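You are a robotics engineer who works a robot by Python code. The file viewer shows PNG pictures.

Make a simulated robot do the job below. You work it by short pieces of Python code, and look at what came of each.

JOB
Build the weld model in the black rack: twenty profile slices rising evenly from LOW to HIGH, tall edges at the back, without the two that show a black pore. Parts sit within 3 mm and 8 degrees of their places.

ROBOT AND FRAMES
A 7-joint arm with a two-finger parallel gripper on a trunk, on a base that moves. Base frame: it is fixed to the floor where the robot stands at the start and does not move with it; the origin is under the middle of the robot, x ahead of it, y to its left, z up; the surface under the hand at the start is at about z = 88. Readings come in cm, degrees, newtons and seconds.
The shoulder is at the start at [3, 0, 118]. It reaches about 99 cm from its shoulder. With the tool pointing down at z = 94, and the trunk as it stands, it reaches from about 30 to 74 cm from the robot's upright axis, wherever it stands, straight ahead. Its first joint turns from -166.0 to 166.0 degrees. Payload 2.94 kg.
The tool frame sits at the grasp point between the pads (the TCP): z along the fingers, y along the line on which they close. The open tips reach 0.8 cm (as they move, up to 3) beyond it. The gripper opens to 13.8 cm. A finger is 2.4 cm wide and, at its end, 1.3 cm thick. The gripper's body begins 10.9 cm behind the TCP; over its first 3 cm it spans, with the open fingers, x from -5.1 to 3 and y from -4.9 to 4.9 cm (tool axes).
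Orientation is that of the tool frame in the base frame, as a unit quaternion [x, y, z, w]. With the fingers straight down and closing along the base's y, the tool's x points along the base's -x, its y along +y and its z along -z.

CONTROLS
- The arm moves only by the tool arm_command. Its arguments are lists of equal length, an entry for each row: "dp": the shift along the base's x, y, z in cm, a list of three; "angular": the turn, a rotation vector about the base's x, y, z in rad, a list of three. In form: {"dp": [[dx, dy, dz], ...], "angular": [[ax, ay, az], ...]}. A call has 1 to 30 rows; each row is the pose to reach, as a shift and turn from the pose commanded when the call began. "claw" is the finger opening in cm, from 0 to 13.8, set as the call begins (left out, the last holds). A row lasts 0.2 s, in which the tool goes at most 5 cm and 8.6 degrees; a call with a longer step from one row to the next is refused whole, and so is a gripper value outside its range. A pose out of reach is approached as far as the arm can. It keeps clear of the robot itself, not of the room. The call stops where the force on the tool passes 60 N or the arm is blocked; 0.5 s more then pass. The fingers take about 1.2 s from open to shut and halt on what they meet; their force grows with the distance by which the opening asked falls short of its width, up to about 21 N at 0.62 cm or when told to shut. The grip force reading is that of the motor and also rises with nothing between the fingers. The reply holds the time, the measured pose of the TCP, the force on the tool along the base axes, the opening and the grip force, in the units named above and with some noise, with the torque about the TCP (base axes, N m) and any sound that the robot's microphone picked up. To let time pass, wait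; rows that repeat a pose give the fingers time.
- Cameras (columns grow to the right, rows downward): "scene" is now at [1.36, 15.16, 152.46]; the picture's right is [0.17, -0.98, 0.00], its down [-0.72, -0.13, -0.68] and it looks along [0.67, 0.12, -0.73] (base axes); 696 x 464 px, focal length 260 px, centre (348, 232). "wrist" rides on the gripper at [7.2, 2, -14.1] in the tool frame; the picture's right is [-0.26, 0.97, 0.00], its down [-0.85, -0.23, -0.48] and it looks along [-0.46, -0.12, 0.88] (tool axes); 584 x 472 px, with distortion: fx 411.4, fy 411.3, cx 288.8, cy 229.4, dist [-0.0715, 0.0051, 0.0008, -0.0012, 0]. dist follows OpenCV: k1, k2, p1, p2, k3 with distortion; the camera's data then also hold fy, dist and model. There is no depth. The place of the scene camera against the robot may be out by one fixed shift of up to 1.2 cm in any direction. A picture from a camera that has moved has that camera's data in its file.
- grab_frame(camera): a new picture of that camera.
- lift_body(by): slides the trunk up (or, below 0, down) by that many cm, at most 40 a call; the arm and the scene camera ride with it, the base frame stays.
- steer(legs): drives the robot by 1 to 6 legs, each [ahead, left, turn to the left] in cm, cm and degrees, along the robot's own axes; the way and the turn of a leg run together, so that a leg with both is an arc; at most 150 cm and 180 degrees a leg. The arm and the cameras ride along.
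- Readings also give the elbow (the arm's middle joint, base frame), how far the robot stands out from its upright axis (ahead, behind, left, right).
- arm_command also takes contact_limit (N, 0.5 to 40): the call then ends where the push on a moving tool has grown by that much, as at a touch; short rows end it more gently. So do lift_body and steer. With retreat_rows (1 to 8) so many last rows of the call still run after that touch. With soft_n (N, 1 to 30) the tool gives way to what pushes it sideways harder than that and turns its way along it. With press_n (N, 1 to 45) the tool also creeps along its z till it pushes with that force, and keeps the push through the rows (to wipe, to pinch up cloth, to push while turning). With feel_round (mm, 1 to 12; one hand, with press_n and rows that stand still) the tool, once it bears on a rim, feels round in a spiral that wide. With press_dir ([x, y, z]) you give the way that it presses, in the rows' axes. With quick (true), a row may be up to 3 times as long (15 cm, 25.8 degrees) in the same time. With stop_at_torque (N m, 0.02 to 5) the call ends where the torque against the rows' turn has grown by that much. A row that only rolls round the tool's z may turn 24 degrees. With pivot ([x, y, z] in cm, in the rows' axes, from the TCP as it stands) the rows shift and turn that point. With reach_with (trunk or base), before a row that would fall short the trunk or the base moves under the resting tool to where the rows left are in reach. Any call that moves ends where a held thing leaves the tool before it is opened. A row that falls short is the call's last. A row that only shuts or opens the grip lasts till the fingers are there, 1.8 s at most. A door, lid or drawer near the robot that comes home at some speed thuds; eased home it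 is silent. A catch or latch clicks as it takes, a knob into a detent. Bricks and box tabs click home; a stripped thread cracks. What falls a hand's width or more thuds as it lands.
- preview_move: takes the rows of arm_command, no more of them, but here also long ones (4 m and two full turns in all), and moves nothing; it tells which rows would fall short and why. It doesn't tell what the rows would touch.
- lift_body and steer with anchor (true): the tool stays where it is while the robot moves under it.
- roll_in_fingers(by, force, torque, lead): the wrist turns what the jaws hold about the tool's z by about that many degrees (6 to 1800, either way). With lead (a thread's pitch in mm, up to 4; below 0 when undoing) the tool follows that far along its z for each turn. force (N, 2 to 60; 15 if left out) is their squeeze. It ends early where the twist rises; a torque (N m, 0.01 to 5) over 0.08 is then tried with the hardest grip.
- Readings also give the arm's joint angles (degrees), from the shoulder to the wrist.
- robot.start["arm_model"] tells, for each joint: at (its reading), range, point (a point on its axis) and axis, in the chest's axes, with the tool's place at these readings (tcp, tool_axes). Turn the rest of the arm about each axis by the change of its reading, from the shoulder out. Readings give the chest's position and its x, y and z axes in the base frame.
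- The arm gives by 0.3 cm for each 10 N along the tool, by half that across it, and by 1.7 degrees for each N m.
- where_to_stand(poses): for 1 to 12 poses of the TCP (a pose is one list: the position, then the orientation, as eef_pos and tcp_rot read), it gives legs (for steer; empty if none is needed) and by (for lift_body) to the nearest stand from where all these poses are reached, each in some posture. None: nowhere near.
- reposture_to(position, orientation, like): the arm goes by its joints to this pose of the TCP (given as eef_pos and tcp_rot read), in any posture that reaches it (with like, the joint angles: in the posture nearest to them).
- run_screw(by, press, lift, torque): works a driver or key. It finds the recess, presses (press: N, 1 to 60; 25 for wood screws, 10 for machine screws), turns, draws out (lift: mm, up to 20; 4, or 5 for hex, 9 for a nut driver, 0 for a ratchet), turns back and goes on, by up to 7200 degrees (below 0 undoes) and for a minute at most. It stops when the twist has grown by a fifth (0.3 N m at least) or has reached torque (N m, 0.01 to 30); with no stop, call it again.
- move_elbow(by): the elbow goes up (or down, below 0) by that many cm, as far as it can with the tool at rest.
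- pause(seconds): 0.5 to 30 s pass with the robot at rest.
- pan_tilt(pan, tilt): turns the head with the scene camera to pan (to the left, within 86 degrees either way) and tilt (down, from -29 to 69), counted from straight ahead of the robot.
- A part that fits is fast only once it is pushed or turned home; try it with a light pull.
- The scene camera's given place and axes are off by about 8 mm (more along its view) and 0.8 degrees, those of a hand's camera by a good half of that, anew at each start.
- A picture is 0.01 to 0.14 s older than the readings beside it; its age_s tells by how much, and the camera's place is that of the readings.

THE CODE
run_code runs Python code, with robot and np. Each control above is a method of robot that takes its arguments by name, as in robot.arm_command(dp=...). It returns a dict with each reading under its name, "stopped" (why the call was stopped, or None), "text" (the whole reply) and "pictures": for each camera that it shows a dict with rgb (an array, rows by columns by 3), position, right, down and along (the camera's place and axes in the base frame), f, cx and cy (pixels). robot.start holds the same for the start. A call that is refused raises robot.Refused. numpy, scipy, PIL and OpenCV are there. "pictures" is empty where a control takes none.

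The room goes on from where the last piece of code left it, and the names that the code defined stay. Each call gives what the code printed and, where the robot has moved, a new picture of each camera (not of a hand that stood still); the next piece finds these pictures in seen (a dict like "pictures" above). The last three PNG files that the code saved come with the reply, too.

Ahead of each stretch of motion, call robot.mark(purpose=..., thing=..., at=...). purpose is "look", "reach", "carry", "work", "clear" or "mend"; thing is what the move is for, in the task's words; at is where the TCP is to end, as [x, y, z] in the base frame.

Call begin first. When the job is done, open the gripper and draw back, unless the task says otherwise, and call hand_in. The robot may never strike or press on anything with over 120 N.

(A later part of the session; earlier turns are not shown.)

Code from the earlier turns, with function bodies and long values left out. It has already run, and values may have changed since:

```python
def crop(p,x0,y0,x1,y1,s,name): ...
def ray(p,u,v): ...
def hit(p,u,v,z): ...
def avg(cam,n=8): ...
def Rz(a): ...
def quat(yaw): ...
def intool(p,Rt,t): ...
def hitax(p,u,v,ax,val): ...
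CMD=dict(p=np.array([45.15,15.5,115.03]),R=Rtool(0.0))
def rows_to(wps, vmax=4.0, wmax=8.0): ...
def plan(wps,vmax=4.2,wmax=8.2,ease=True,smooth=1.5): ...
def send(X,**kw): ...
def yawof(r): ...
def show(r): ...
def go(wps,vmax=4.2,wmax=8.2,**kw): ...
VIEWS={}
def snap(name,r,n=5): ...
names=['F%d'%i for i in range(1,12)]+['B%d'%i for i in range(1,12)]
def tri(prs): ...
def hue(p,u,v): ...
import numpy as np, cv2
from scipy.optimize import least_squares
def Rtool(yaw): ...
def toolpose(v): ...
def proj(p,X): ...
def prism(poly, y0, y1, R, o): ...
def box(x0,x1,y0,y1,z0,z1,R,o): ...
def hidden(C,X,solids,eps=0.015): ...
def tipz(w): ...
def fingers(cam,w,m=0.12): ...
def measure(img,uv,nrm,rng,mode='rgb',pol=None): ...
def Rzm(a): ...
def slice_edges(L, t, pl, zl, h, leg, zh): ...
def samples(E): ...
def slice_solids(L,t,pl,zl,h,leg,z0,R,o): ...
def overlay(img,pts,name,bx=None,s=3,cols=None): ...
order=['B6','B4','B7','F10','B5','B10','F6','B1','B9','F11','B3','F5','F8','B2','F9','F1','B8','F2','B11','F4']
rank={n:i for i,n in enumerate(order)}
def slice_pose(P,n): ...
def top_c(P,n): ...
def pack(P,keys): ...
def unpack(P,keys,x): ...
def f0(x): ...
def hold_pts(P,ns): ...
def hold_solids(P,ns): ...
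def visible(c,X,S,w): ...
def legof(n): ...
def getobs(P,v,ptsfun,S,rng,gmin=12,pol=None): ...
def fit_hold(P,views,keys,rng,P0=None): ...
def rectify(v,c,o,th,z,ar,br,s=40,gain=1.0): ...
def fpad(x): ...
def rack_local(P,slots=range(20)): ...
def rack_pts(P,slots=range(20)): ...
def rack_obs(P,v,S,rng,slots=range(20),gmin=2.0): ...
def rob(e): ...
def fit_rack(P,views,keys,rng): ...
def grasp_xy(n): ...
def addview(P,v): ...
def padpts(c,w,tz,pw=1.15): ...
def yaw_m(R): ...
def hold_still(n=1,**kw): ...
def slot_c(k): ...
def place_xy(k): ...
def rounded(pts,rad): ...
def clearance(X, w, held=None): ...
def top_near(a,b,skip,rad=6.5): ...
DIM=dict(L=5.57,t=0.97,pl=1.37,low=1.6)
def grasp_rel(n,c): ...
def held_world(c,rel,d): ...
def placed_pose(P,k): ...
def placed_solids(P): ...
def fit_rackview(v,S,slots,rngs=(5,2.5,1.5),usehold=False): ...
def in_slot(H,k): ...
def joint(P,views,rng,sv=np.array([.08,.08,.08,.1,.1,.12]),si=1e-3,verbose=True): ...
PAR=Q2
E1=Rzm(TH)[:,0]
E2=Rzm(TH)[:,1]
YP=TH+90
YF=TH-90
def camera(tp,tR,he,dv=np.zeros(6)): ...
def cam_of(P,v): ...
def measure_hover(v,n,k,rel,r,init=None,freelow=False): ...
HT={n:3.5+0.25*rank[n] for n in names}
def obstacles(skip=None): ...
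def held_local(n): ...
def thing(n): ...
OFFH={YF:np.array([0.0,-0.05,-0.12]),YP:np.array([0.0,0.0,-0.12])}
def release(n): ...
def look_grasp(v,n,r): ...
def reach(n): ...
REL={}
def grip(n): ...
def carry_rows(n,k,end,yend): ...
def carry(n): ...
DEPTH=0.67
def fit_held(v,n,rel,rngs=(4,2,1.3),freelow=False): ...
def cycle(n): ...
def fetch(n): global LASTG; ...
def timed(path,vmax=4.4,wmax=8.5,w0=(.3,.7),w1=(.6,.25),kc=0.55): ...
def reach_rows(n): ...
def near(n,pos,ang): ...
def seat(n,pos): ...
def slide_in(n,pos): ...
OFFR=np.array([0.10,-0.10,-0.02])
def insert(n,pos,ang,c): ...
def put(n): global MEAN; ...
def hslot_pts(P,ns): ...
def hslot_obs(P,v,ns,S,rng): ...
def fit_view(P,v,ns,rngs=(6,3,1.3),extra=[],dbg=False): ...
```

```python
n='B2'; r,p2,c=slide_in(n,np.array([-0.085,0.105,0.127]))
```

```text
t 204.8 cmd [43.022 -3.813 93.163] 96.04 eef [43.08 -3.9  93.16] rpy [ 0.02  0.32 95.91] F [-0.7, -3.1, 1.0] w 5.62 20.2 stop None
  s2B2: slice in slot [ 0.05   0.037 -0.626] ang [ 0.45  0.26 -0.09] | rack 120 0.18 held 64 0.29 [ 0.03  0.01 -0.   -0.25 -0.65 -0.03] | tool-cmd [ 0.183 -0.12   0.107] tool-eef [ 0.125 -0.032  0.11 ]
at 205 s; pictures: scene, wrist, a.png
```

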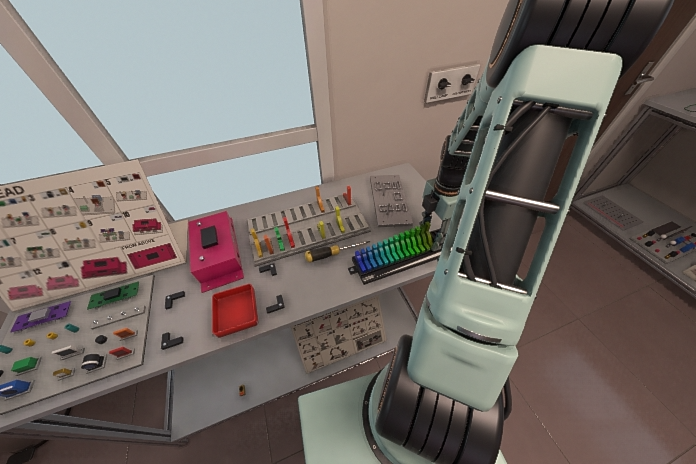

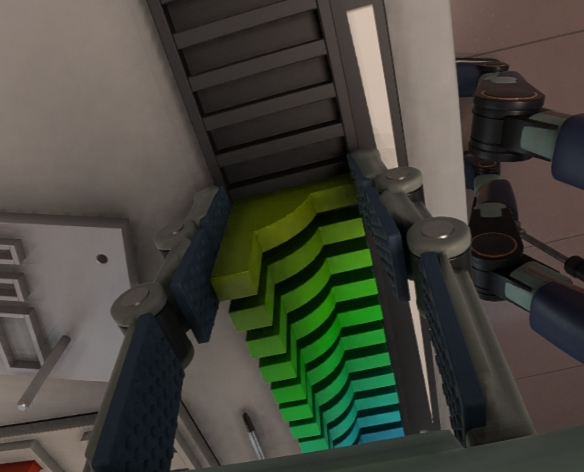

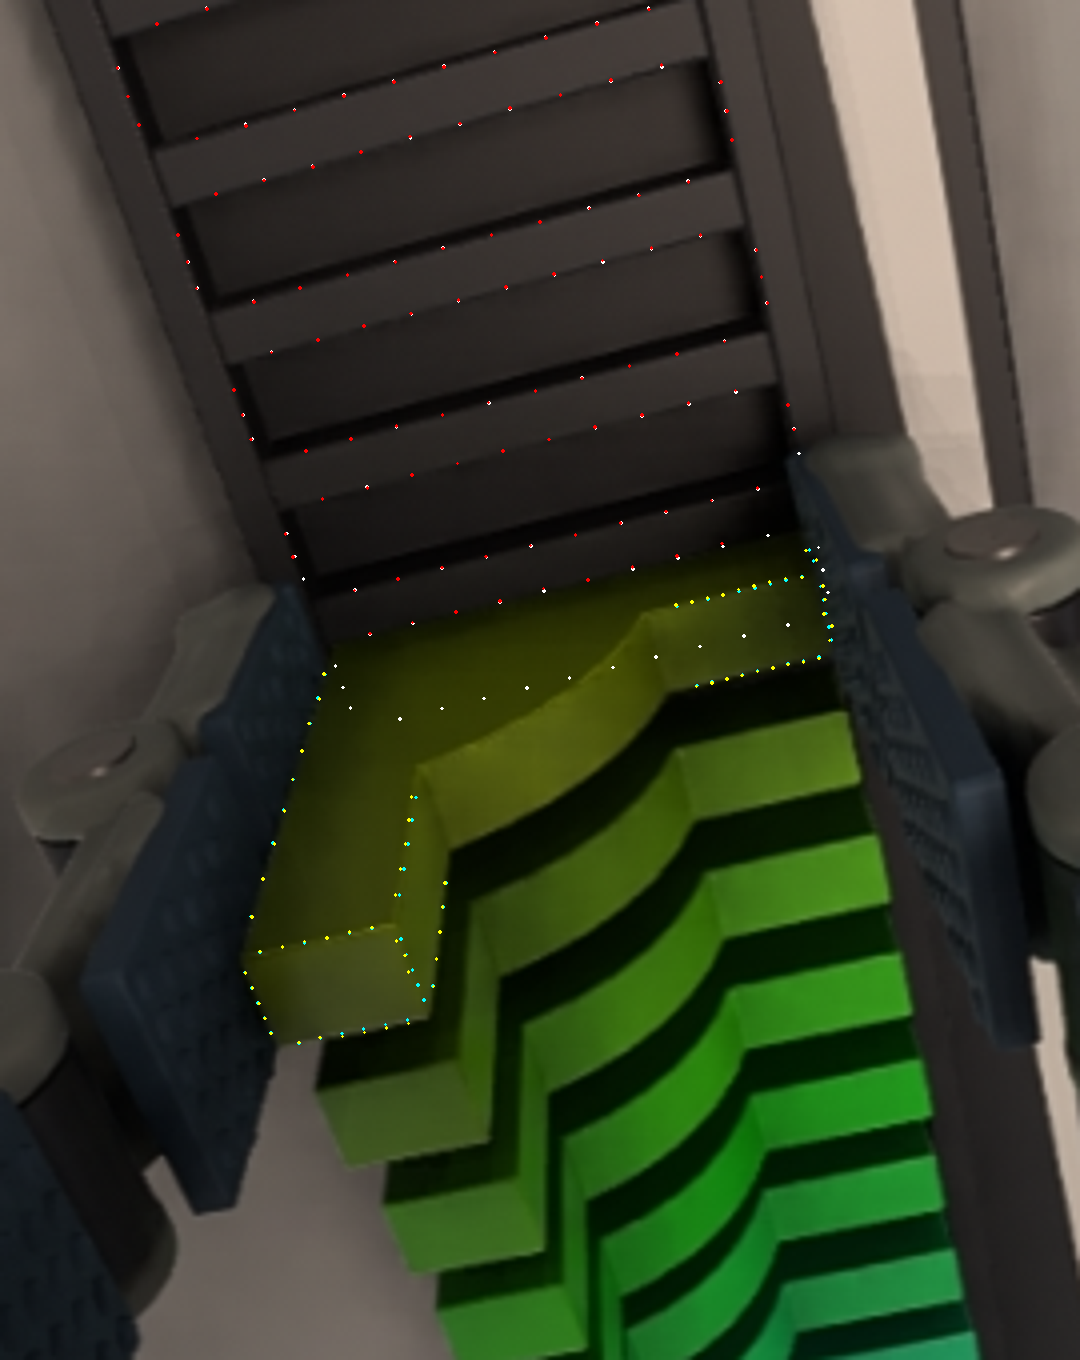

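```python
MEAN=np.array([0.10,-0.11]); OFFH[YP]=np.array([0.06,-0.08,0.0])
def insert(n,pos,ang,c):
    a=np.r_[CMD['p'],CMD['yaw']]; cur=(c['tp']-CMD['p'])[:2]; drift=(MEAN-cur)*np.array([.72,.88])
    cor=np.r_[-E1*pos[0]-E2*pos[1],-ang[2]*0.5]-np.r_[drift,0,0]; s=np.r_[0.06*E1+0.075*E2,0]; z=pos[2]
    X=np.array([a+cor+s*f+[0,0,-d,0] for f,d in ((-1,max(z-.2,.03)),(-.9,z+.06),(0,z+.16),(1,z+.27),(.4,z+.52),(0,z+DEPTH+.1))])
    r=send(X,contact_limit=9); show(r)
    if r['stopped']: CMD['p'][2]=r['eef_pos'][2]
    p2,a2,c,H=measure_hover('s'+n,n,rank[n],REL[n],r)
    return r,p2,c
r=cycle('F9'); r=cycle('F1')
```

```text
t 205.3 cmd [43.022 -3.813 93.163] 96.04 eef [43.03 -3.84 93.03] rpy [-0.17 -0.15 96.  ] F [0.6, 1.0, 0.2] w 6.79 0.1 stop None
F9 rows 14 clear (0.5, 'B2', np.float64(0.0))
t 208.5 cmd [56.358 20.086 93.22 ] 95.92 eef [56.53 20.04 92.99] rpy [ 0.  0. 96.] F [-0.8, 0.1, -0.6] w 6.79 0.1 stop None
  gF9: pts 133 0.26 tool-want (back,left,up) [ 0.066 -0.019 -0.236] rpy [0.13 0.05 0.02] tool-cmd [ 0.127 -0.092 -0.236] tool-eef [-0.044 -0.046 -0.006]
t 209.2 cmd [56.291 20.097 93.456] 95.92 eef [56.29 20.15 93.26] rpy [ 0.  0. 96.] F [0.3, 0.6, -0.7] w 6.79 0.1 stop None
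  g2F9: pts 139 0.22 tool-want (back,left,up) [-0.053  0.129  0.09 ] rpy [0.1  0.1  0.03] tool-cmd [ 0.061  0.032 -0.147] tool-eef [ 0.062 -0.021  0.05 ]
t 209.7 cmd [56.291 20.097 93.456] 95.92 eef [56.47 20.11 93.35] rpy [ 0.  0. 96.] F [-0.1, 0.8, 1.2] w 5.6 14.9 stop None
  rel [-0.338  0.     2.26 ] 110 0.13
F9 carry rows 15 clear (0.24, 'B2', np.float64(15.0))
t 213.2 cmd [43.202 -5.487 94.542] 95.92 eef [43.23 -5.49 94.37] rpy [ 0.17  0.15 96.08] F [0.0, -0.1, 0.7] w 5.6 20.2 stop None
  hF9: slice in slot [-0.018  0.085  0.479] ang [-0.01  0.31 -0.15] | rack 121 0.18 held 89 0.2 [ 0.04  0.01 -0.   -0.2  -0.07  0.14] | tool-cmd [ 0.096  0.047 -0.043] tool-eef [0.068 0.05  0.129]
t 214.8 cmd [43.226 -5.432 93.293] 96.0 eef [43.18 -5.39 93.22] rpy [ 0.09  0.24 96.  ] F [-0.2, 0.0, 1.8] w 5.6 20.9 stop None
  sF9: slice in slot [ 0.075  0.066 -0.672] ang [ 0.41 -0.02  0.07] | rack 117 0.21 held 64 0.25 [ 0.01 -0.01 -0.01  0.09 -0.6  -0.17] | tool-cmd [ 0.14  -0.058  0.052] tool-eef [ 0.185 -0.1    0.125]
  free offset [ 0.143 -0.058] mean [ 0.111 -0.097]
  joints [39.6, 34.8, 6.3, 106.8, -6.1, 38.7, -125.6]
t 215.5 cmd [43.226 -5.432 93.293] 96.0 eef [43.27 -5.42 93.15] rpy [ 0.01  0.16 96.  ] F [0.5, 0.0, -0.1] w 6.8 0.0 stop None
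F1 rows 20 clear (0.53, 'F9', np.float64(0.0))
t 220.0 cmd [53.729 45.546 93.22 ] 95.92 eef [53.82 45.56 93.11] rpy [ 0.01  0.16 96.  ] F [0.9, 0.3, 0.7] w 6.8 0.0 stop None
  gF1: pts 105 0.29 tool-want (back,left,up) [ 0.021  0.115 -0.098] rpy [ 0.1   0.22 -0.04] tool-cmd [ 0.069  0.036 -0.098] tool-eef [-0.022  0.022  0.012]
t 220.5 cmd [53.729 45.546 93.22 ] 95.92 eef [53.81 45.55 93.1 ] rpy [ 0.01  0.16 96.  ] F [0.0, 0.4, -0.6] w 5.58 15.4 stop None
  rel [-0.301  0.     2.062] 98 0.2
F1 carry rows 22 clear (0.22, 'F9', np.float64(22.0))
t 225.2 cmd [43.359 -7.16  94.343] 95.92 eef [43.49 -7.2  94.24] rpy [ 0.01  0.16 96.  ] F [-0.5, -0.5, -0.2] w 5.58 20.6 stop None
  hF1: slice in slot [ 0.107 -0.045  0.402] ang [ 0.17  0.13 -0.19] | rack 112 0.16 held 90 0.24 [ 0.04  0.03 -0.02 -0.12 -0.27  0.17] | tool-cmd [ 0.26  -0.064 -0.135] tool-eef [ 0.129 -0.024 -0.032]
t 226.8 cmd [43.356 -7.097 93.171] 96.02 eef [43.37 -7.2  93.07] rpy [ 0.02  0.32 96.  ] F [-1.0, -2.1, 1.4] w 5.58 20.3 stop None
  sF1: slice in slot [ 0.04   0.051 -0.684] ang [0.42 0.05 0.03] | rack 101 0.18 held 63 0.26 [ 0.01  0.02 -0.01 -0.05 -0.59 -0.09] | tool-cmd [ 0.175 -0.067 -0.046] tool-eef [0.161 0.036 0.055]
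  free offset [ 0.19  -0.036] mean [ 0.13  -0.082]
  joints [40.4, 36.1, 5.6, 104.5, -5.6, 39.4, -127.5]
at 227 s; pictures: scene, wrist, b.png, a.png
```

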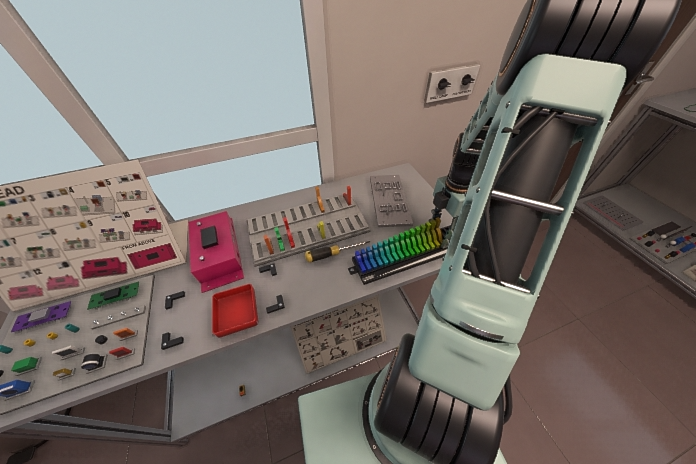

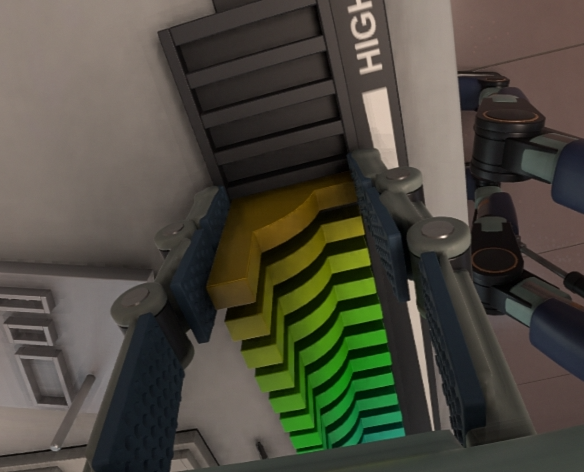

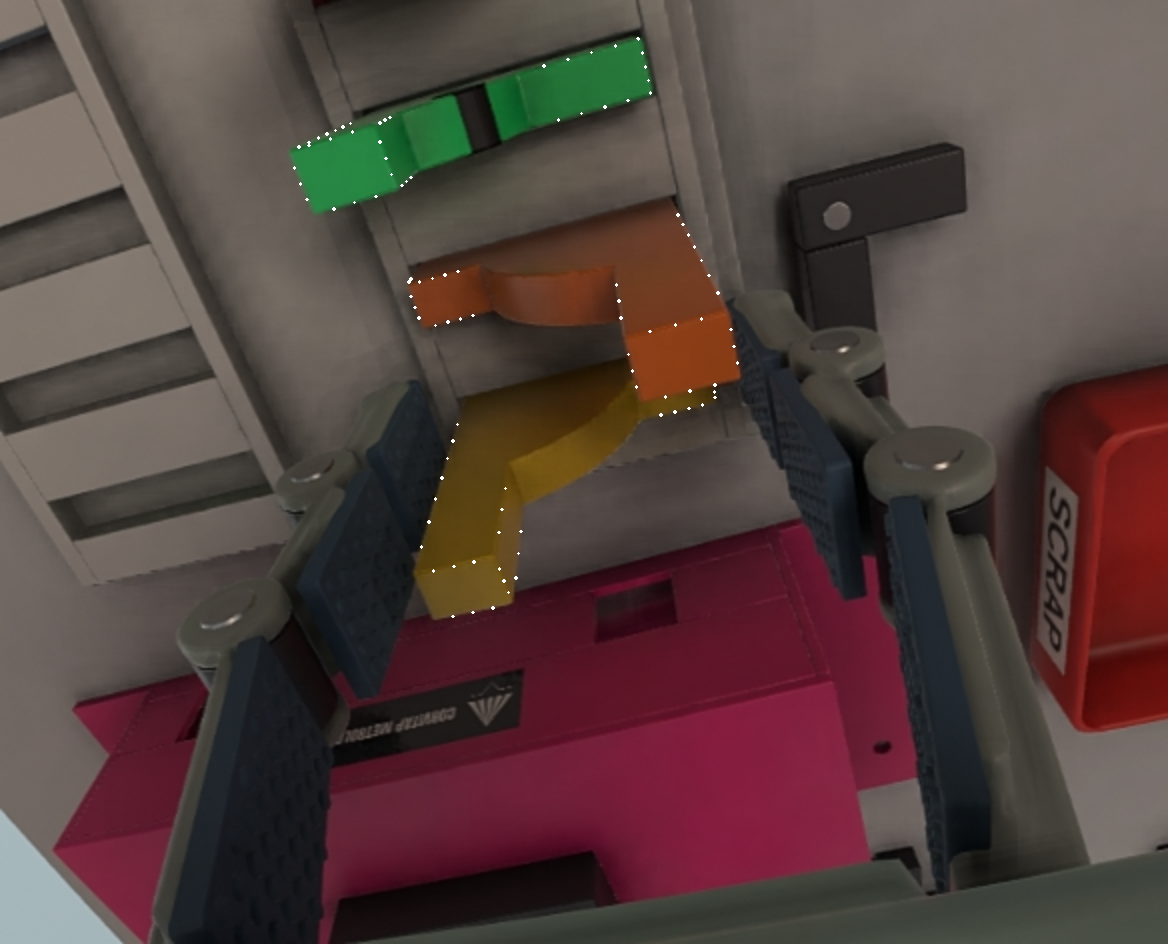

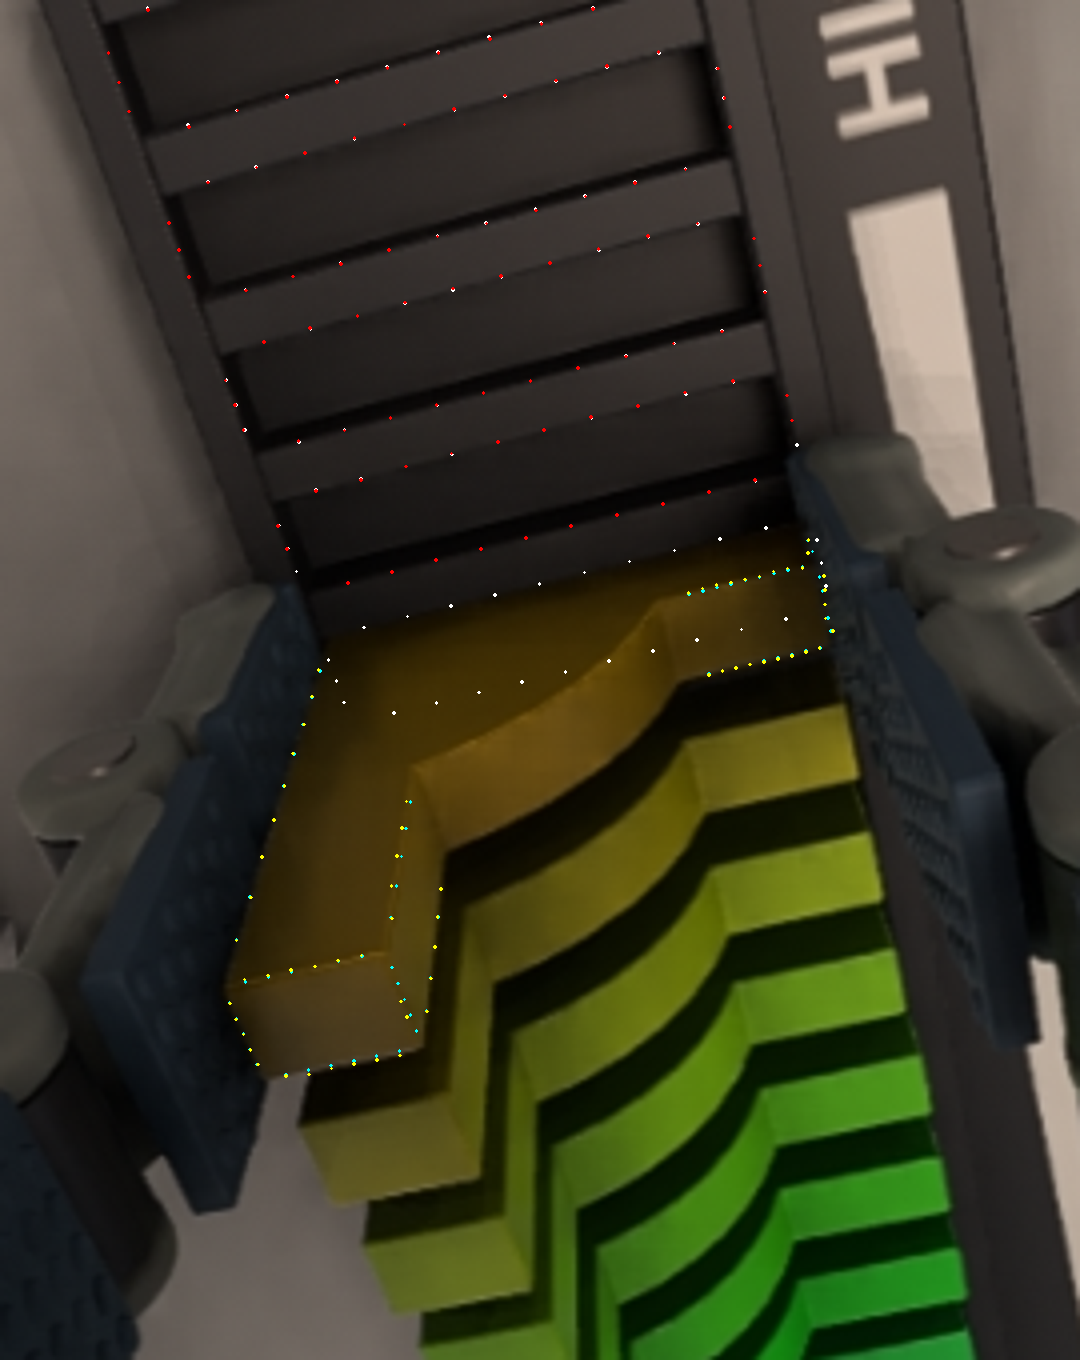

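```python
def placed_pts(ks):
    X=[];T=[];S=[]
    for k in ks:
        n=order[k]; R,o=placed_pose(PAR,k); zl=PAR['dim'][3]-PAR['rack'][2]; h=zl+HT[n]-1.7; a=DIM['L']/2;b=DIM['t']/2;xi=a-DIM['pl'];leg=legof(n);E=[]
        for y in (-b,b): E+=[((xi,y,h),(a,y,h),3),((-a,y,zl),(xi-leg-.15,y,zl),3)]
        E+=[((xi,-b,h),(xi,b,h),3),((a,-b,h),(a,b,h),3),((-a,-b,zl),(-a,b,zl),3)]
        x,t=samples(E); X.append(x@R.T+o);T.append(t@R.T); S+=slice_solids(DIM['L'],DIM['t'],DIM['pl'],zl,h,leg,-.7,R,o)
    return np.vstack(X),np.vstack(T),S
YE=1.17; XE=3.36
def outer_pts():
    R,o=placed_pose(PAR,19); x,t=samples([((-3.3,-YE,0),(3.3,-YE,0),16),((XE,-YE,0),(XE,8,0),16)]); K=np.array([(0,-1,0)]*16+[(1,0,0)]*16,float)
    return x@R.T+o,t@R.T,K@R.T
def outer_obs(v,S,rng):
    V=VIEWS[v]; c=cam_of(PAR,v); X,T,K=outer_pts(); m=visible(c,X,S,V['width'])
    D=c['position']-X; fac=(D*K).sum(1)/np.linalg.norm(D,axis=1); m&=(fac>.06)|(fac<-.2)
    uv=proj(c,X); d=proj(c,X+0.05*T)-uv; d/=np.linalg.norm(d,axis=1)[:,None]; nrm=np.stack([-d[:,1],d[:,0]],1)
    nrm*=np.sign(((proj(c,X+0.05*K)-uv)*nrm).sum(1))[:,None]; idx=np.where(m)[0]
    if len(idx)==0: return X[idx],uv[idx],nrm[idx],np.zeros(0)
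    off,g=measure(V['f32'].mean(2,keepdims=True),uv[idx],nrm[idx],rng,pol=np.where(fac[idx]>0,-1.,1.)); k=g>2; idx=idx[k]
    return X[idx],uv[idx]+nrm[idx]*off[k,None],nrm[idx],np.clip(g[k]/8,0.3,1)*.6
DBG=[False]
def fit_rackview(v,S,slots,rngs=(7,3,1.5)):
    k0=slots[0]; X,T=rack_pts(PAR,slots); XP,TP,SP=placed_pts(range(max(k0-7,0),k0)); Sh=S[:3]
    if v not in VIEWS or np.allclose(PAR['v'+v],0): pass
    for rng in rngs:
        idx,uv,nn,w=rack_obs(PAR,v,S,rng,slots); i2,uv2,n2,w2=getobs(PAR,v,lambda Q:(XP,TP),SP+Sh,rng,gmin=8); X3,uv3,n3,w3=outer_obs(v,S,rng)
        XX=np.vstack([X[idx],XP[i2],X3]);U=np.vstack([uv,uv2,uv3]);N=np.vstack([nn,n2,n3]);W=np.r_[w,w2*.4,w3]
        def f(x):
            c=camera(*VIEWS[v]['tool'],PAR['he'],x); return np.r_[rob(((proj(c,XX)-U)*N).sum(1)*W/(0.3*rng)),x/np.array([.15,.15,.15,.12,.12,.3])]
        PAR['v'+v]=least_squares(f,PAR['v'+v]).x
    c=cam_of(PAR,v); e=((proj(c,XX)-U)*N).sum(1)
    if DBG[0]: print(len(idx),len(i2),len(X3),'outer res',e[len(idx)+len(i2):].round(1))
    return c,len(XX),float(np.median(np.abs(e))),proj(c,XX),U
DBG[0]=True
for v in ['hF9','hF1','sF1']:
    V=VIEWS[v]; old=cam_of(PAR,v)['tp']; k0=V['slots'][0]
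    for sl in (V['slots'],range(k0,k0+1)):
        PAR['v'+v]=np.zeros(6); c,n_,e_,pp,qq=fit_rackview(v,V['extra'],sl); print(v,len(sl),c['tp']-old,n_,round(e_,2))
overlay(VIEWS[v]['rgb'],[pp,qq],'a.png',(120,0,460,460),3); DBG[0]=False
```

```text
122 74 15 outer res [ 0.1  0.1  0.2  0.1  0.1  0.1  0.  -0.1 -0.  -0.1 -0.3  0.  -0.2 -0.4  0.2]
hF9 6 [ 0.008  0.009 -0.04 ] 211 0.25
10 73 15 outer res [ 0.   0.1  0.1  0.1  0.1  0.   0.  -0.2 -0.1 -0.1 -0.3 -0.  -0.2 -0.4  0.2]
hF9 1 [ 0.014  0.018 -0.073] 98 0.26
112 75 12 outer res [ 0.1  0.1 -0.1  0.  -0.1  0.  -0.1 -0.3  0.  -0.2  0.1  0.1]
hF1 5 [ 0.006  0.006 -0.028] 199 0.19
9 72 12 outer res [ 0.1  0.1 -0.1  0.  -0.2  0.  -0.1 -0.3 -0.1 -0.2 -0.  -0.1]
hF1 1 [ 0.009 -0.003 -0.031] 93 0.19
101 54 11 outer res [ 0.7  0.5  0.4  0.3  0.3  0.3  0.2 -0.   0.3  0.4  0.1]
sF1 5 [ 0.008  0.007 -0.029] 166 0.24
0 55 11 outer res [ 0.3  0.1  0.1 -0.1 -0.1 -0.  -0.1 -0.3  0.1  0.2 -0.2]
sF1 1 [ 0.019 -0.011 -0.032] 66 0.19
at 227 s; pictures: a.png
```

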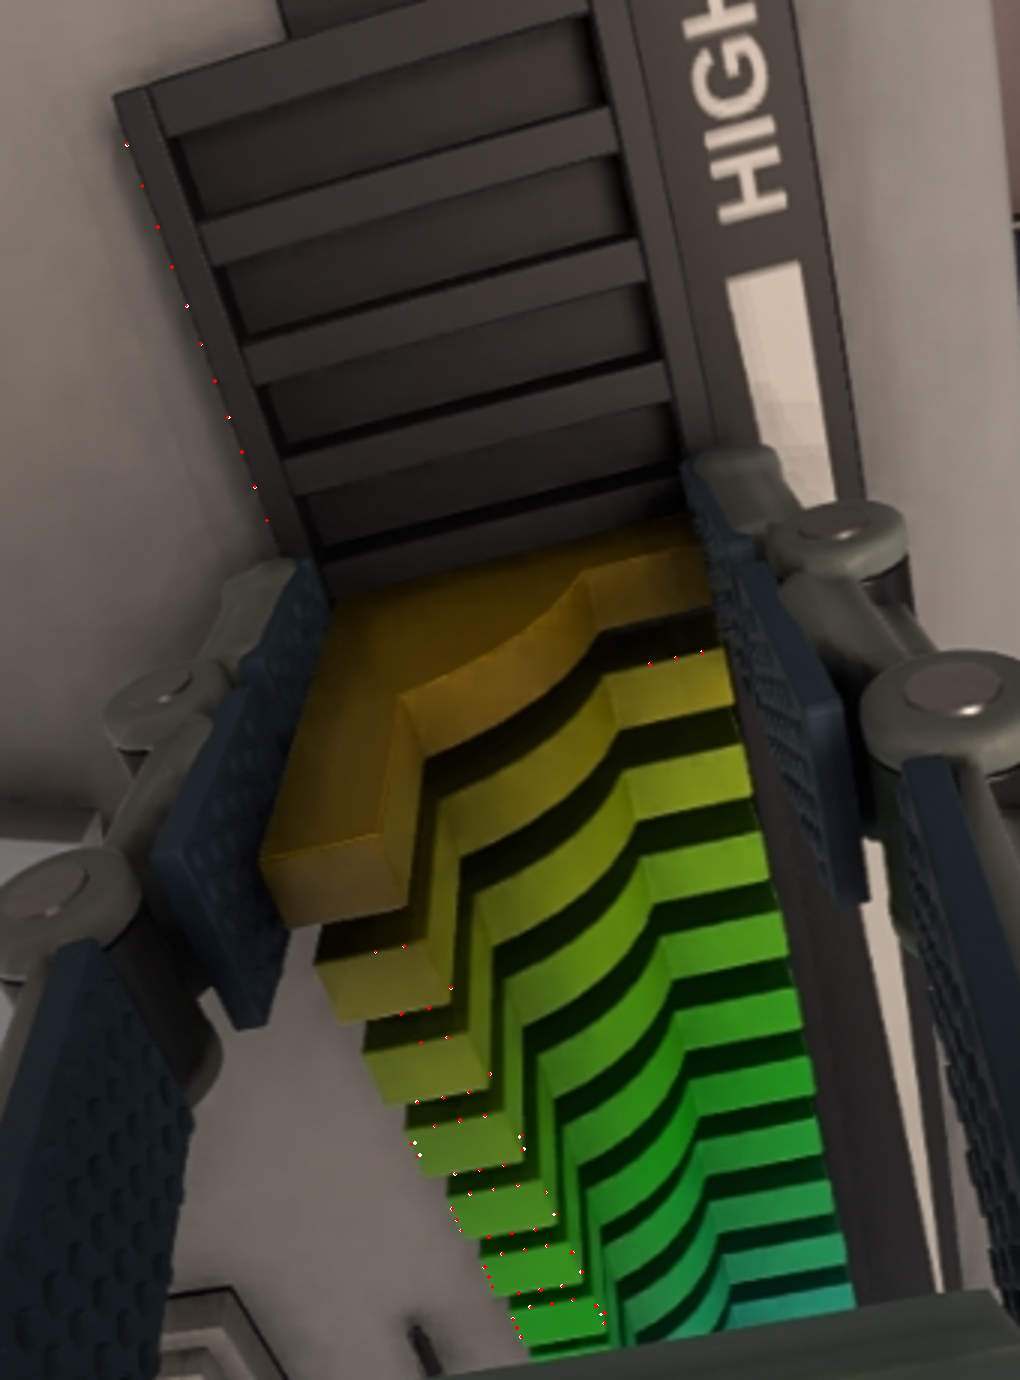

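```python
OFFH[YP]=np.array([0.07,-0.04,-0.08]); OFFH[YF]=np.array([0.04,-0.08,-0.15]); OFFR[2]=-0.09; MEAN=np.array([0.145,-0.07])
r=cycle('B8'); r=cycle('F2')
```

```text
t 227.3 cmd [43.356 -7.097 93.171] 96.02 eef [43.52 -6.92 93.07] rpy [-0.09 -0.24 96.16] F [0.0, 0.3, -0.7] w 6.82 0.1 stop None
B8 rows 17 clear (0.49, 'F1', np.float64(0.0))
t 231.2 cmd [66.963 24.358 93.3  ] 95.92 eef [66.8  24.33 93.34] rpy [-0.01 -0.16 96.16] F [0.1, -0.3, 0.6] w 6.82 0.0 stop None
  gB8: pts 120 0.1 tool-want (back,left,up) [-0.177  0.072  0.071] rpy [ 0.1  -0.12  0.11] tool-cmd [-0.113  0.013 -0.009] tool-eef [ 0.049  0.041 -0.049]
t 231.6 cmd [67.146 24.305 93.229] 95.92 eef [67.21 24.27 93.01] rpy [-0.01 -0.16 96.16] F [-0.1, -0.7, 0.3] w 6.82 0.0 stop None
  g2B8: pts 112 0.09 tool-want (back,left,up) [ 0.085 -0.021 -0.06 ] rpy [ 0.13 -0.1   0.1 ] tool-cmd [-0.027  0.001 -0.069] tool-eef [-0.091  0.036  0.15 ]
t 232.9 cmd [67.146 24.305 93.229] 95.92 eef [67.19 24.27 93.06] rpy [ 0.08 -0.09 96.  ] F [0.0, 0.9, 0.6] w 5.6 20.4 stop None
  rel [-0.415  0.     2.16 ] 96 0.08
B8 carry rows 19 clear (0.3, 'F1', np.float64(19.0))
t 237.2 cmd [43.527 -8.98  94.511] 95.92 eef [43.64 -8.98 94.55] rpy [-0.01 -0.16 96.  ] F [-0.8, -0.3, -0.8] w 5.6 20.2 stop None
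  hB8: slice in slot [ 0.129 -0.067  0.594] ang [ 0.22  0.06 -0.21] | rack 186 0.17 held 88 0.27 [ 0.06  0.02 -0.01 -0.03 -0.14  0.15] | tool-cmd [ 0.29  -0.05  -0.002] tool-eef [ 0.178 -0.049 -0.041]
t 238.7 cmd [43.497 -8.909 93.148] 96.02 eef [43.42 -8.96 93.18] rpy [ 0.  0. 96.] F [1.6, -1.0, 2.5] w 5.6 20.3 stop None
  sB8: slice in slot [ 0.015  0.072 -0.714] ang [ 0.64 -0.19  0.2 ] | rack 152 0.2 held 65 0.31 [ 0.03 -0.   -0.01  0.21 -0.63 -0.27] | tool-cmd [ 0.166 -0.037  0.053] tool-eef [0.243 0.014 0.021]
  free offset [ 0.142 -0.022] mean [ 0.144 -0.058]
  joints [42.8, 37.5, 6.5, 101.7, -6.1, 41.1, -128.9]
t 239.3 cmd [43.497 -8.909 93.148] 96.02 eef [43.59 -8.95 93.13] rpy [ 0.  0. 96.] F [-0.4, -0.1, 0.2] w 6.78 0.1 stop None
F2 rows 29 clear (0.44, 'B8', np.float64(0.0))
t 245.5 cmd [53.995 43.159 93.37 ] -84.08 eef [53.85 43.09 93.37] rpy [  0.09   0.08 -84.09] F [0.7, 0.5, -0.2] w 6.78 0.0 stop None
  gF2: pts 125 0.25 tool-want (back,left,up) [-0.121  0.091  0.245] rpy [0.09 0.18 0.06] tool-cmd [-0.09  -0.002  0.095] tool-eef [0.055 0.067 0.095]
t 246.0 cmd [54.125 43.081 93.125] -84.08 eef [53.95 42.98 93.22] rpy [  0.09   0.08 -84.09] F [0.7, 0.0, -0.3] w 6.78 0.0 stop None
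  g2F2: pts 119 0.24 tool-want (back,left,up) [-0.056 -0.055 -0.007] rpy [0.1  0.24 0.05] tool-cmd [-0.14  -0.062  0.088] tool-eef [ 0.035  0.039 -0.007]
t 247.1 cmd [54.125 43.081 93.125] -84.08 eef [54.   42.99 93.24] rpy [  0.09   0.08 -84.09] F [-0.2, -0.7, 0.5] w 5.59 20.5 stop None
  rel [-0.337  0.     2.129] 108 0.23
F2 carry rows 30 clear (0.24, 'B8', np.float64(30.0))
t 253.6 cmd [ 43.681 -10.617  94.48 ] 95.92 eef [ 43.79 -10.64  94.33] rpy [ 0.08 -0.09 95.84] F [-0.2, -0.4, -0.6] w 5.59 20.5 stop None
  hF2: slice in slot [-0.056 -0.089  0.458] ang [ 0.15  0.01 -0.31] | rack 148 0.18 held 88 0.24 [ 0.06  0.01 -0.    0.02 -0.09  0.09] | tool-cmd [ 0.118 -0.067 -0.136] tool-eef [ 0.009 -0.044  0.015]
t 255.1 cmd [ 43.708 -10.53   93.252] 96.07 eef [ 43.84 -10.53  93.18] rpy [ 0.08 -0.09 95.84] F [-0.3, -1.0, -0.8] w 5.59 21.0 stop None
  sF2: slice in slot [ 0.066  0.089 -0.657] ang [ 0.61 -0.19 -0.  ] | rack 121 0.21 held 63 0.33 [ 0.03 -0.   -0.01  0.21 -0.55 -0.16] | tool-cmd [ 0.174 -0.015 -0.033] tool-eef [ 0.042 -0.016  0.039]
  free offset [ 0.179 -0.   ] mean [ 0.153 -0.044]
  joints [44.3, 38.8, 6.9, 99.0, -6.3, 42.6, -130.0]
at 255 s; pictures: scene, wrist, b.png, a.png
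```

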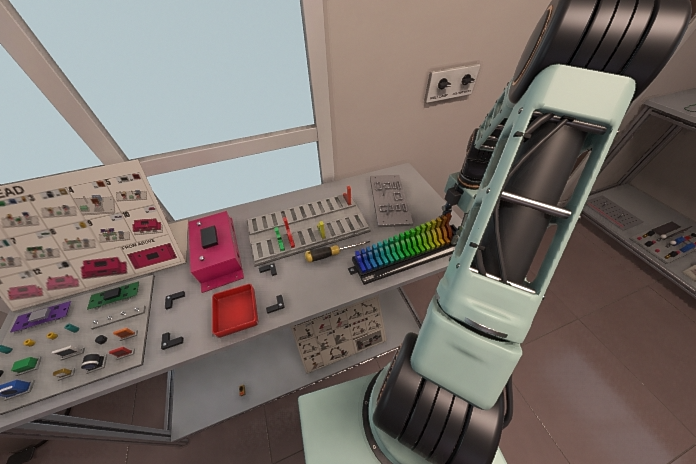

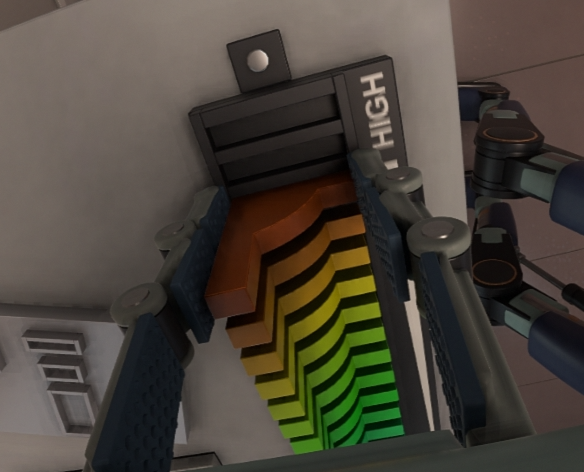

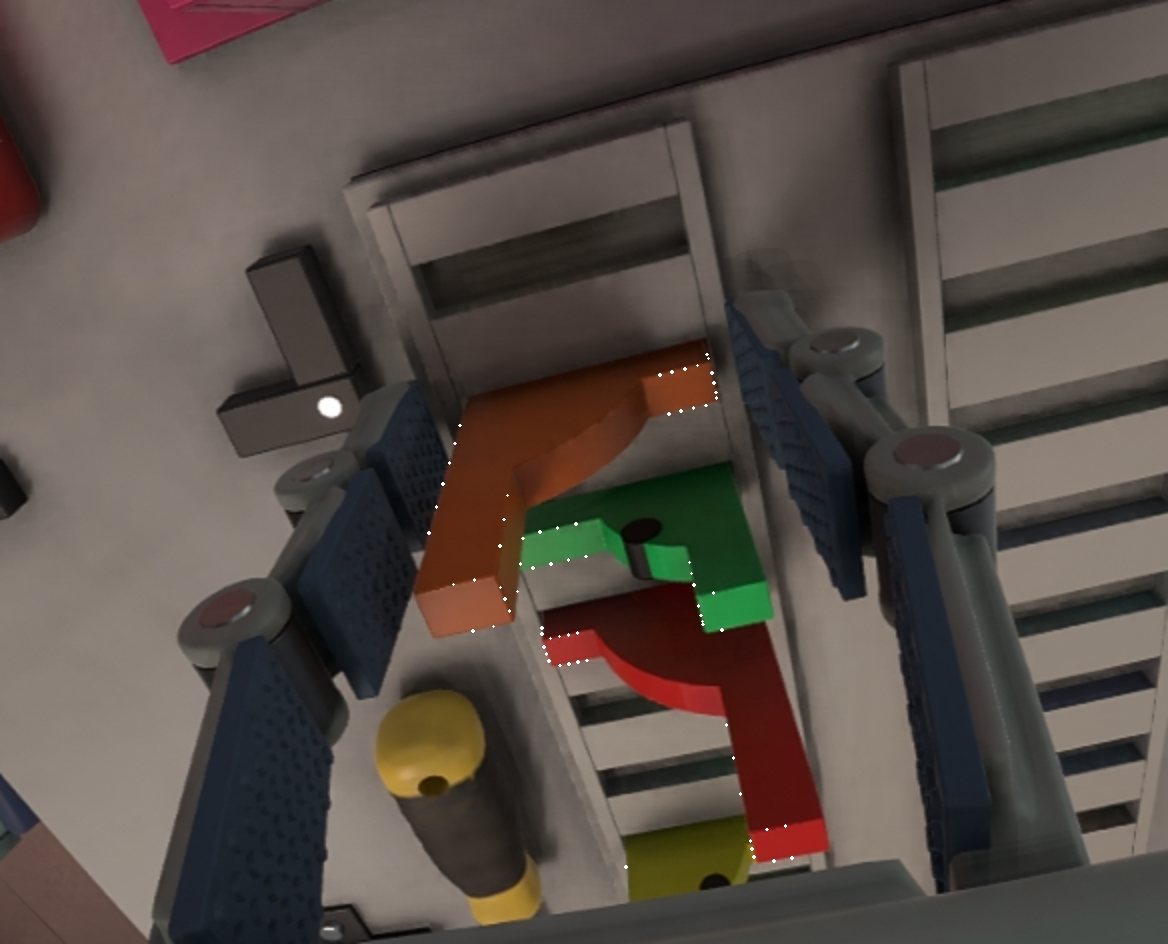

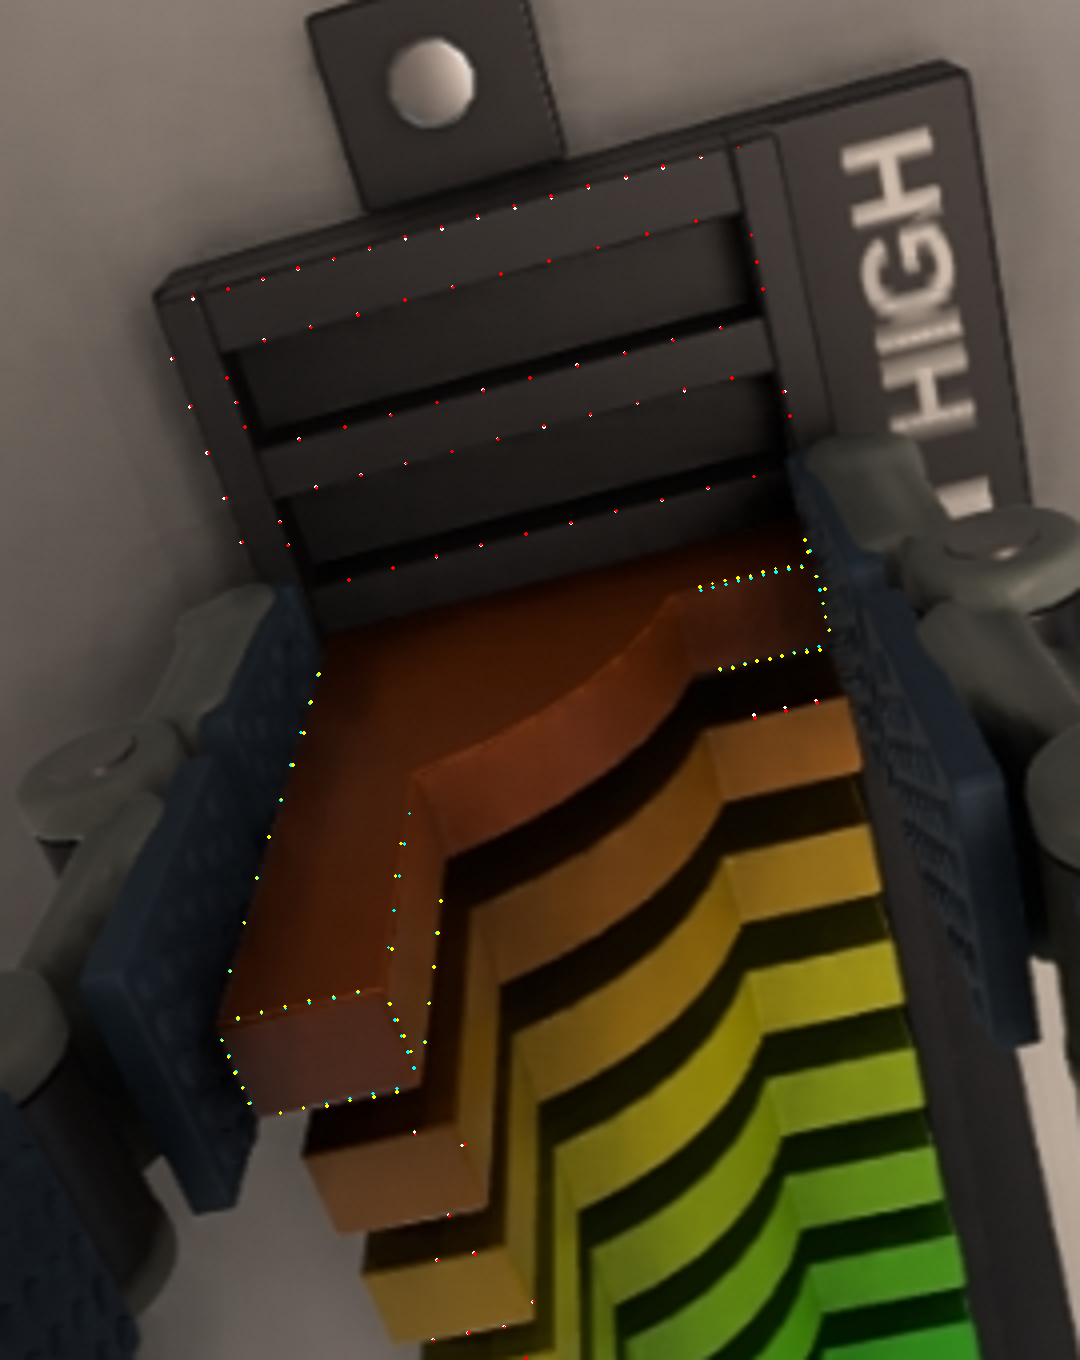

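```python
MEAN=np.array([0.165,-0.012]); OFFH[YP]=np.array([0.04,-0.03,-0.06]); OFFH[YF]=np.array([0.02,-0.06,-0.08])
r=cycle('B11'); r=cycle('F4')
```

```text
t 255.7 cmd [ 43.708 -10.53   93.252] 96.07 eef [ 43.88 -10.49  93.18] rpy [ 0.    0.   96.32] F [0.8, -0.1, 0.1] w 6.79 0.0 stop None
B11 rows 29 clear (0.49, 'F2', np.float64(0.0))
t 262.0 cmd [67.916 15.626 93.3  ] -84.08 eef [67.91 15.72 93.12] rpy [ -0.09  -0.24 -83.92] F [0.4, 0.1, -0.2] w 6.79 0.1 stop None
  gB11: pts 71 0.22 tool-want (back,left,up) [ 0.108  0.151 -0.071] rpy [ 0.04 -0.16  0.02] tool-cmd [ 0.112  0.101 -0.151] tool-eef [0.118 0.008 0.029]
t 262.5 cmd [67.916 15.626 93.3  ] -84.08 eef [67.9  15.72 93.14] rpy [ -0.09  -0.24 -84.  ] F [0.5, 0.4, 0.1] w 5.58 15.0 stop None
  rel [-0.561  0.     2.136] 56 0.12
B11 carry rows 30 clear (0.45, 'F2', np.float64(30.0))
t 268.8 cmd [ 43.872 -12.545  94.487] 95.92 eef [ 43.92 -12.48  94.56] rpy [-0.01 -0.16 95.84] F [0.9, -0.4, -0.4] w 5.58 20.2 stop None
  hB11: slice in slot [-0.     0.032  0.612] ang [-0.08  0.16 -0.38] | rack 119 0.23 held 80 0.18 [ 0.05 -0.01 -0.02 -0.17  0.18  0.23] | tool-cmd [0.144 0.067 0.002] tool-eef [ 0.096  0.002 -0.071]
t 270.5 cmd [ 43.861 -12.507  93.106] 96.11 eef [ 43.93 -12.4   93.07] rpy [-0.09 -0.08 96.32] F [0.2, -0.9, 1.9] w 5.58 20.5 stop None
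  sB11: slice in slot [-0.018  0.088 -0.806] ang [-0.27  0.3   0.23] | rack 84 0.22 held 61 0.28 [ 0.02 -0.02 -0.03 -0.37  0.32  0.05] | tool-cmd [ 0.138  0.064 -0.042] tool-eef [ 0.068 -0.043 -0.006]
  free offset [0.135 0.078] mean [0.157 0.01 ]
  joints [46.9, 40.6, 8.5, 96.1, -7.8, 43.9, -131.0]
t 271.1 cmd [ 43.861 -12.507  93.106] 96.11 eef [ 43.88 -12.49  92.91] rpy [-0.17 -0.15 96.32] F [0.2, -0.1, -0.4] w 6.81 0.1 stop None
F4 rows 20 clear (0.43, 'B11', np.float64(0.0))
t 275.4 cmd [54.735 35.948 93.28 ] 95.92 eef [54.86 35.85 93.08] rpy [ 0.25  0.07 96.32] F [0.3, -1.0, 0.7] w 6.81 0.1 stop None
  gF4: pts 107 0.24 tool-want (back,left,up) [ 0.049 -0.084 -0.126] rpy [0.24 0.17 0.26] tool-cmd [ 0.097 -0.108 -0.186] tool-eef [-0.028 -0.01   0.014]
t 276.5 cmd [54.735 35.948 93.28 ] 95.92 eef [54.86 35.84 93.11] rpy [ 0.25  0.07 96.32] F [-1.0, -0.4, 0.7] w 5.6 20.9 stop None
  rel [-0.499  0.     2.069] 86 0.09
F4 carry rows 21 clear (0.44, 'B11', np.float64(21.0))
t 281.0 cmd [ 44.037 -14.228  94.421] 95.92 eef [ 44.22 -14.17  94.06] rpy [ 0.25  0.07 96.32] F [-0.1, -0.2, 0.9] w 5.6 20.2 stop None
  hF4: slice in slot [ 0.11  -0.074  0.199] ang [-0.37  0.33 -0.1 ] | rack 67 0.17 held 91 0.2 [ 0.03 -0.01 -0.   -0.21  0.36  0.27] | tool-cmd [ 0.29   0.019 -0.393] tool-eef [ 0.106 -0.039 -0.032]
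t 282.7 cmd [ 44.015 -14.158  93.452] 95.97 eef [ 44.11 -14.2   93.33] rpy [ 0.25  0.07 96.32] F [-0.5, -0.6, 0.0] w 5.6 20.7 stop None
  sF4: slice in slot [ 0.046  0.033 -0.495] ang [-0.14  0.26 -0.03] | rack 54 0.39 held 57 0.27 [ 0.02 -0.01 -0.01 -0.16  0.12  0.29] | tool-cmd [ 0.237  0.03  -0.124] tool-eef [ 0.142  0.072 -0.002]
Traceback (most recent call last):
  File "code55", line 3, in <module>
    r=cycle('B11'); r=cycle('F4')
                      ~~~~~^^^^^^
  File "code37", line 17, in cycle
    fetch(n); r=put(n); print('  joints',r['joint angles']); return r
                ~~~^^^
  File "code47", line 16, in put
    assert p2[2]<-0.52, 'seat'
           ^^^^^^^^^^^
AssertionError: seat
at 283 s; pictures: scene, wrist, b.png, a.png
```

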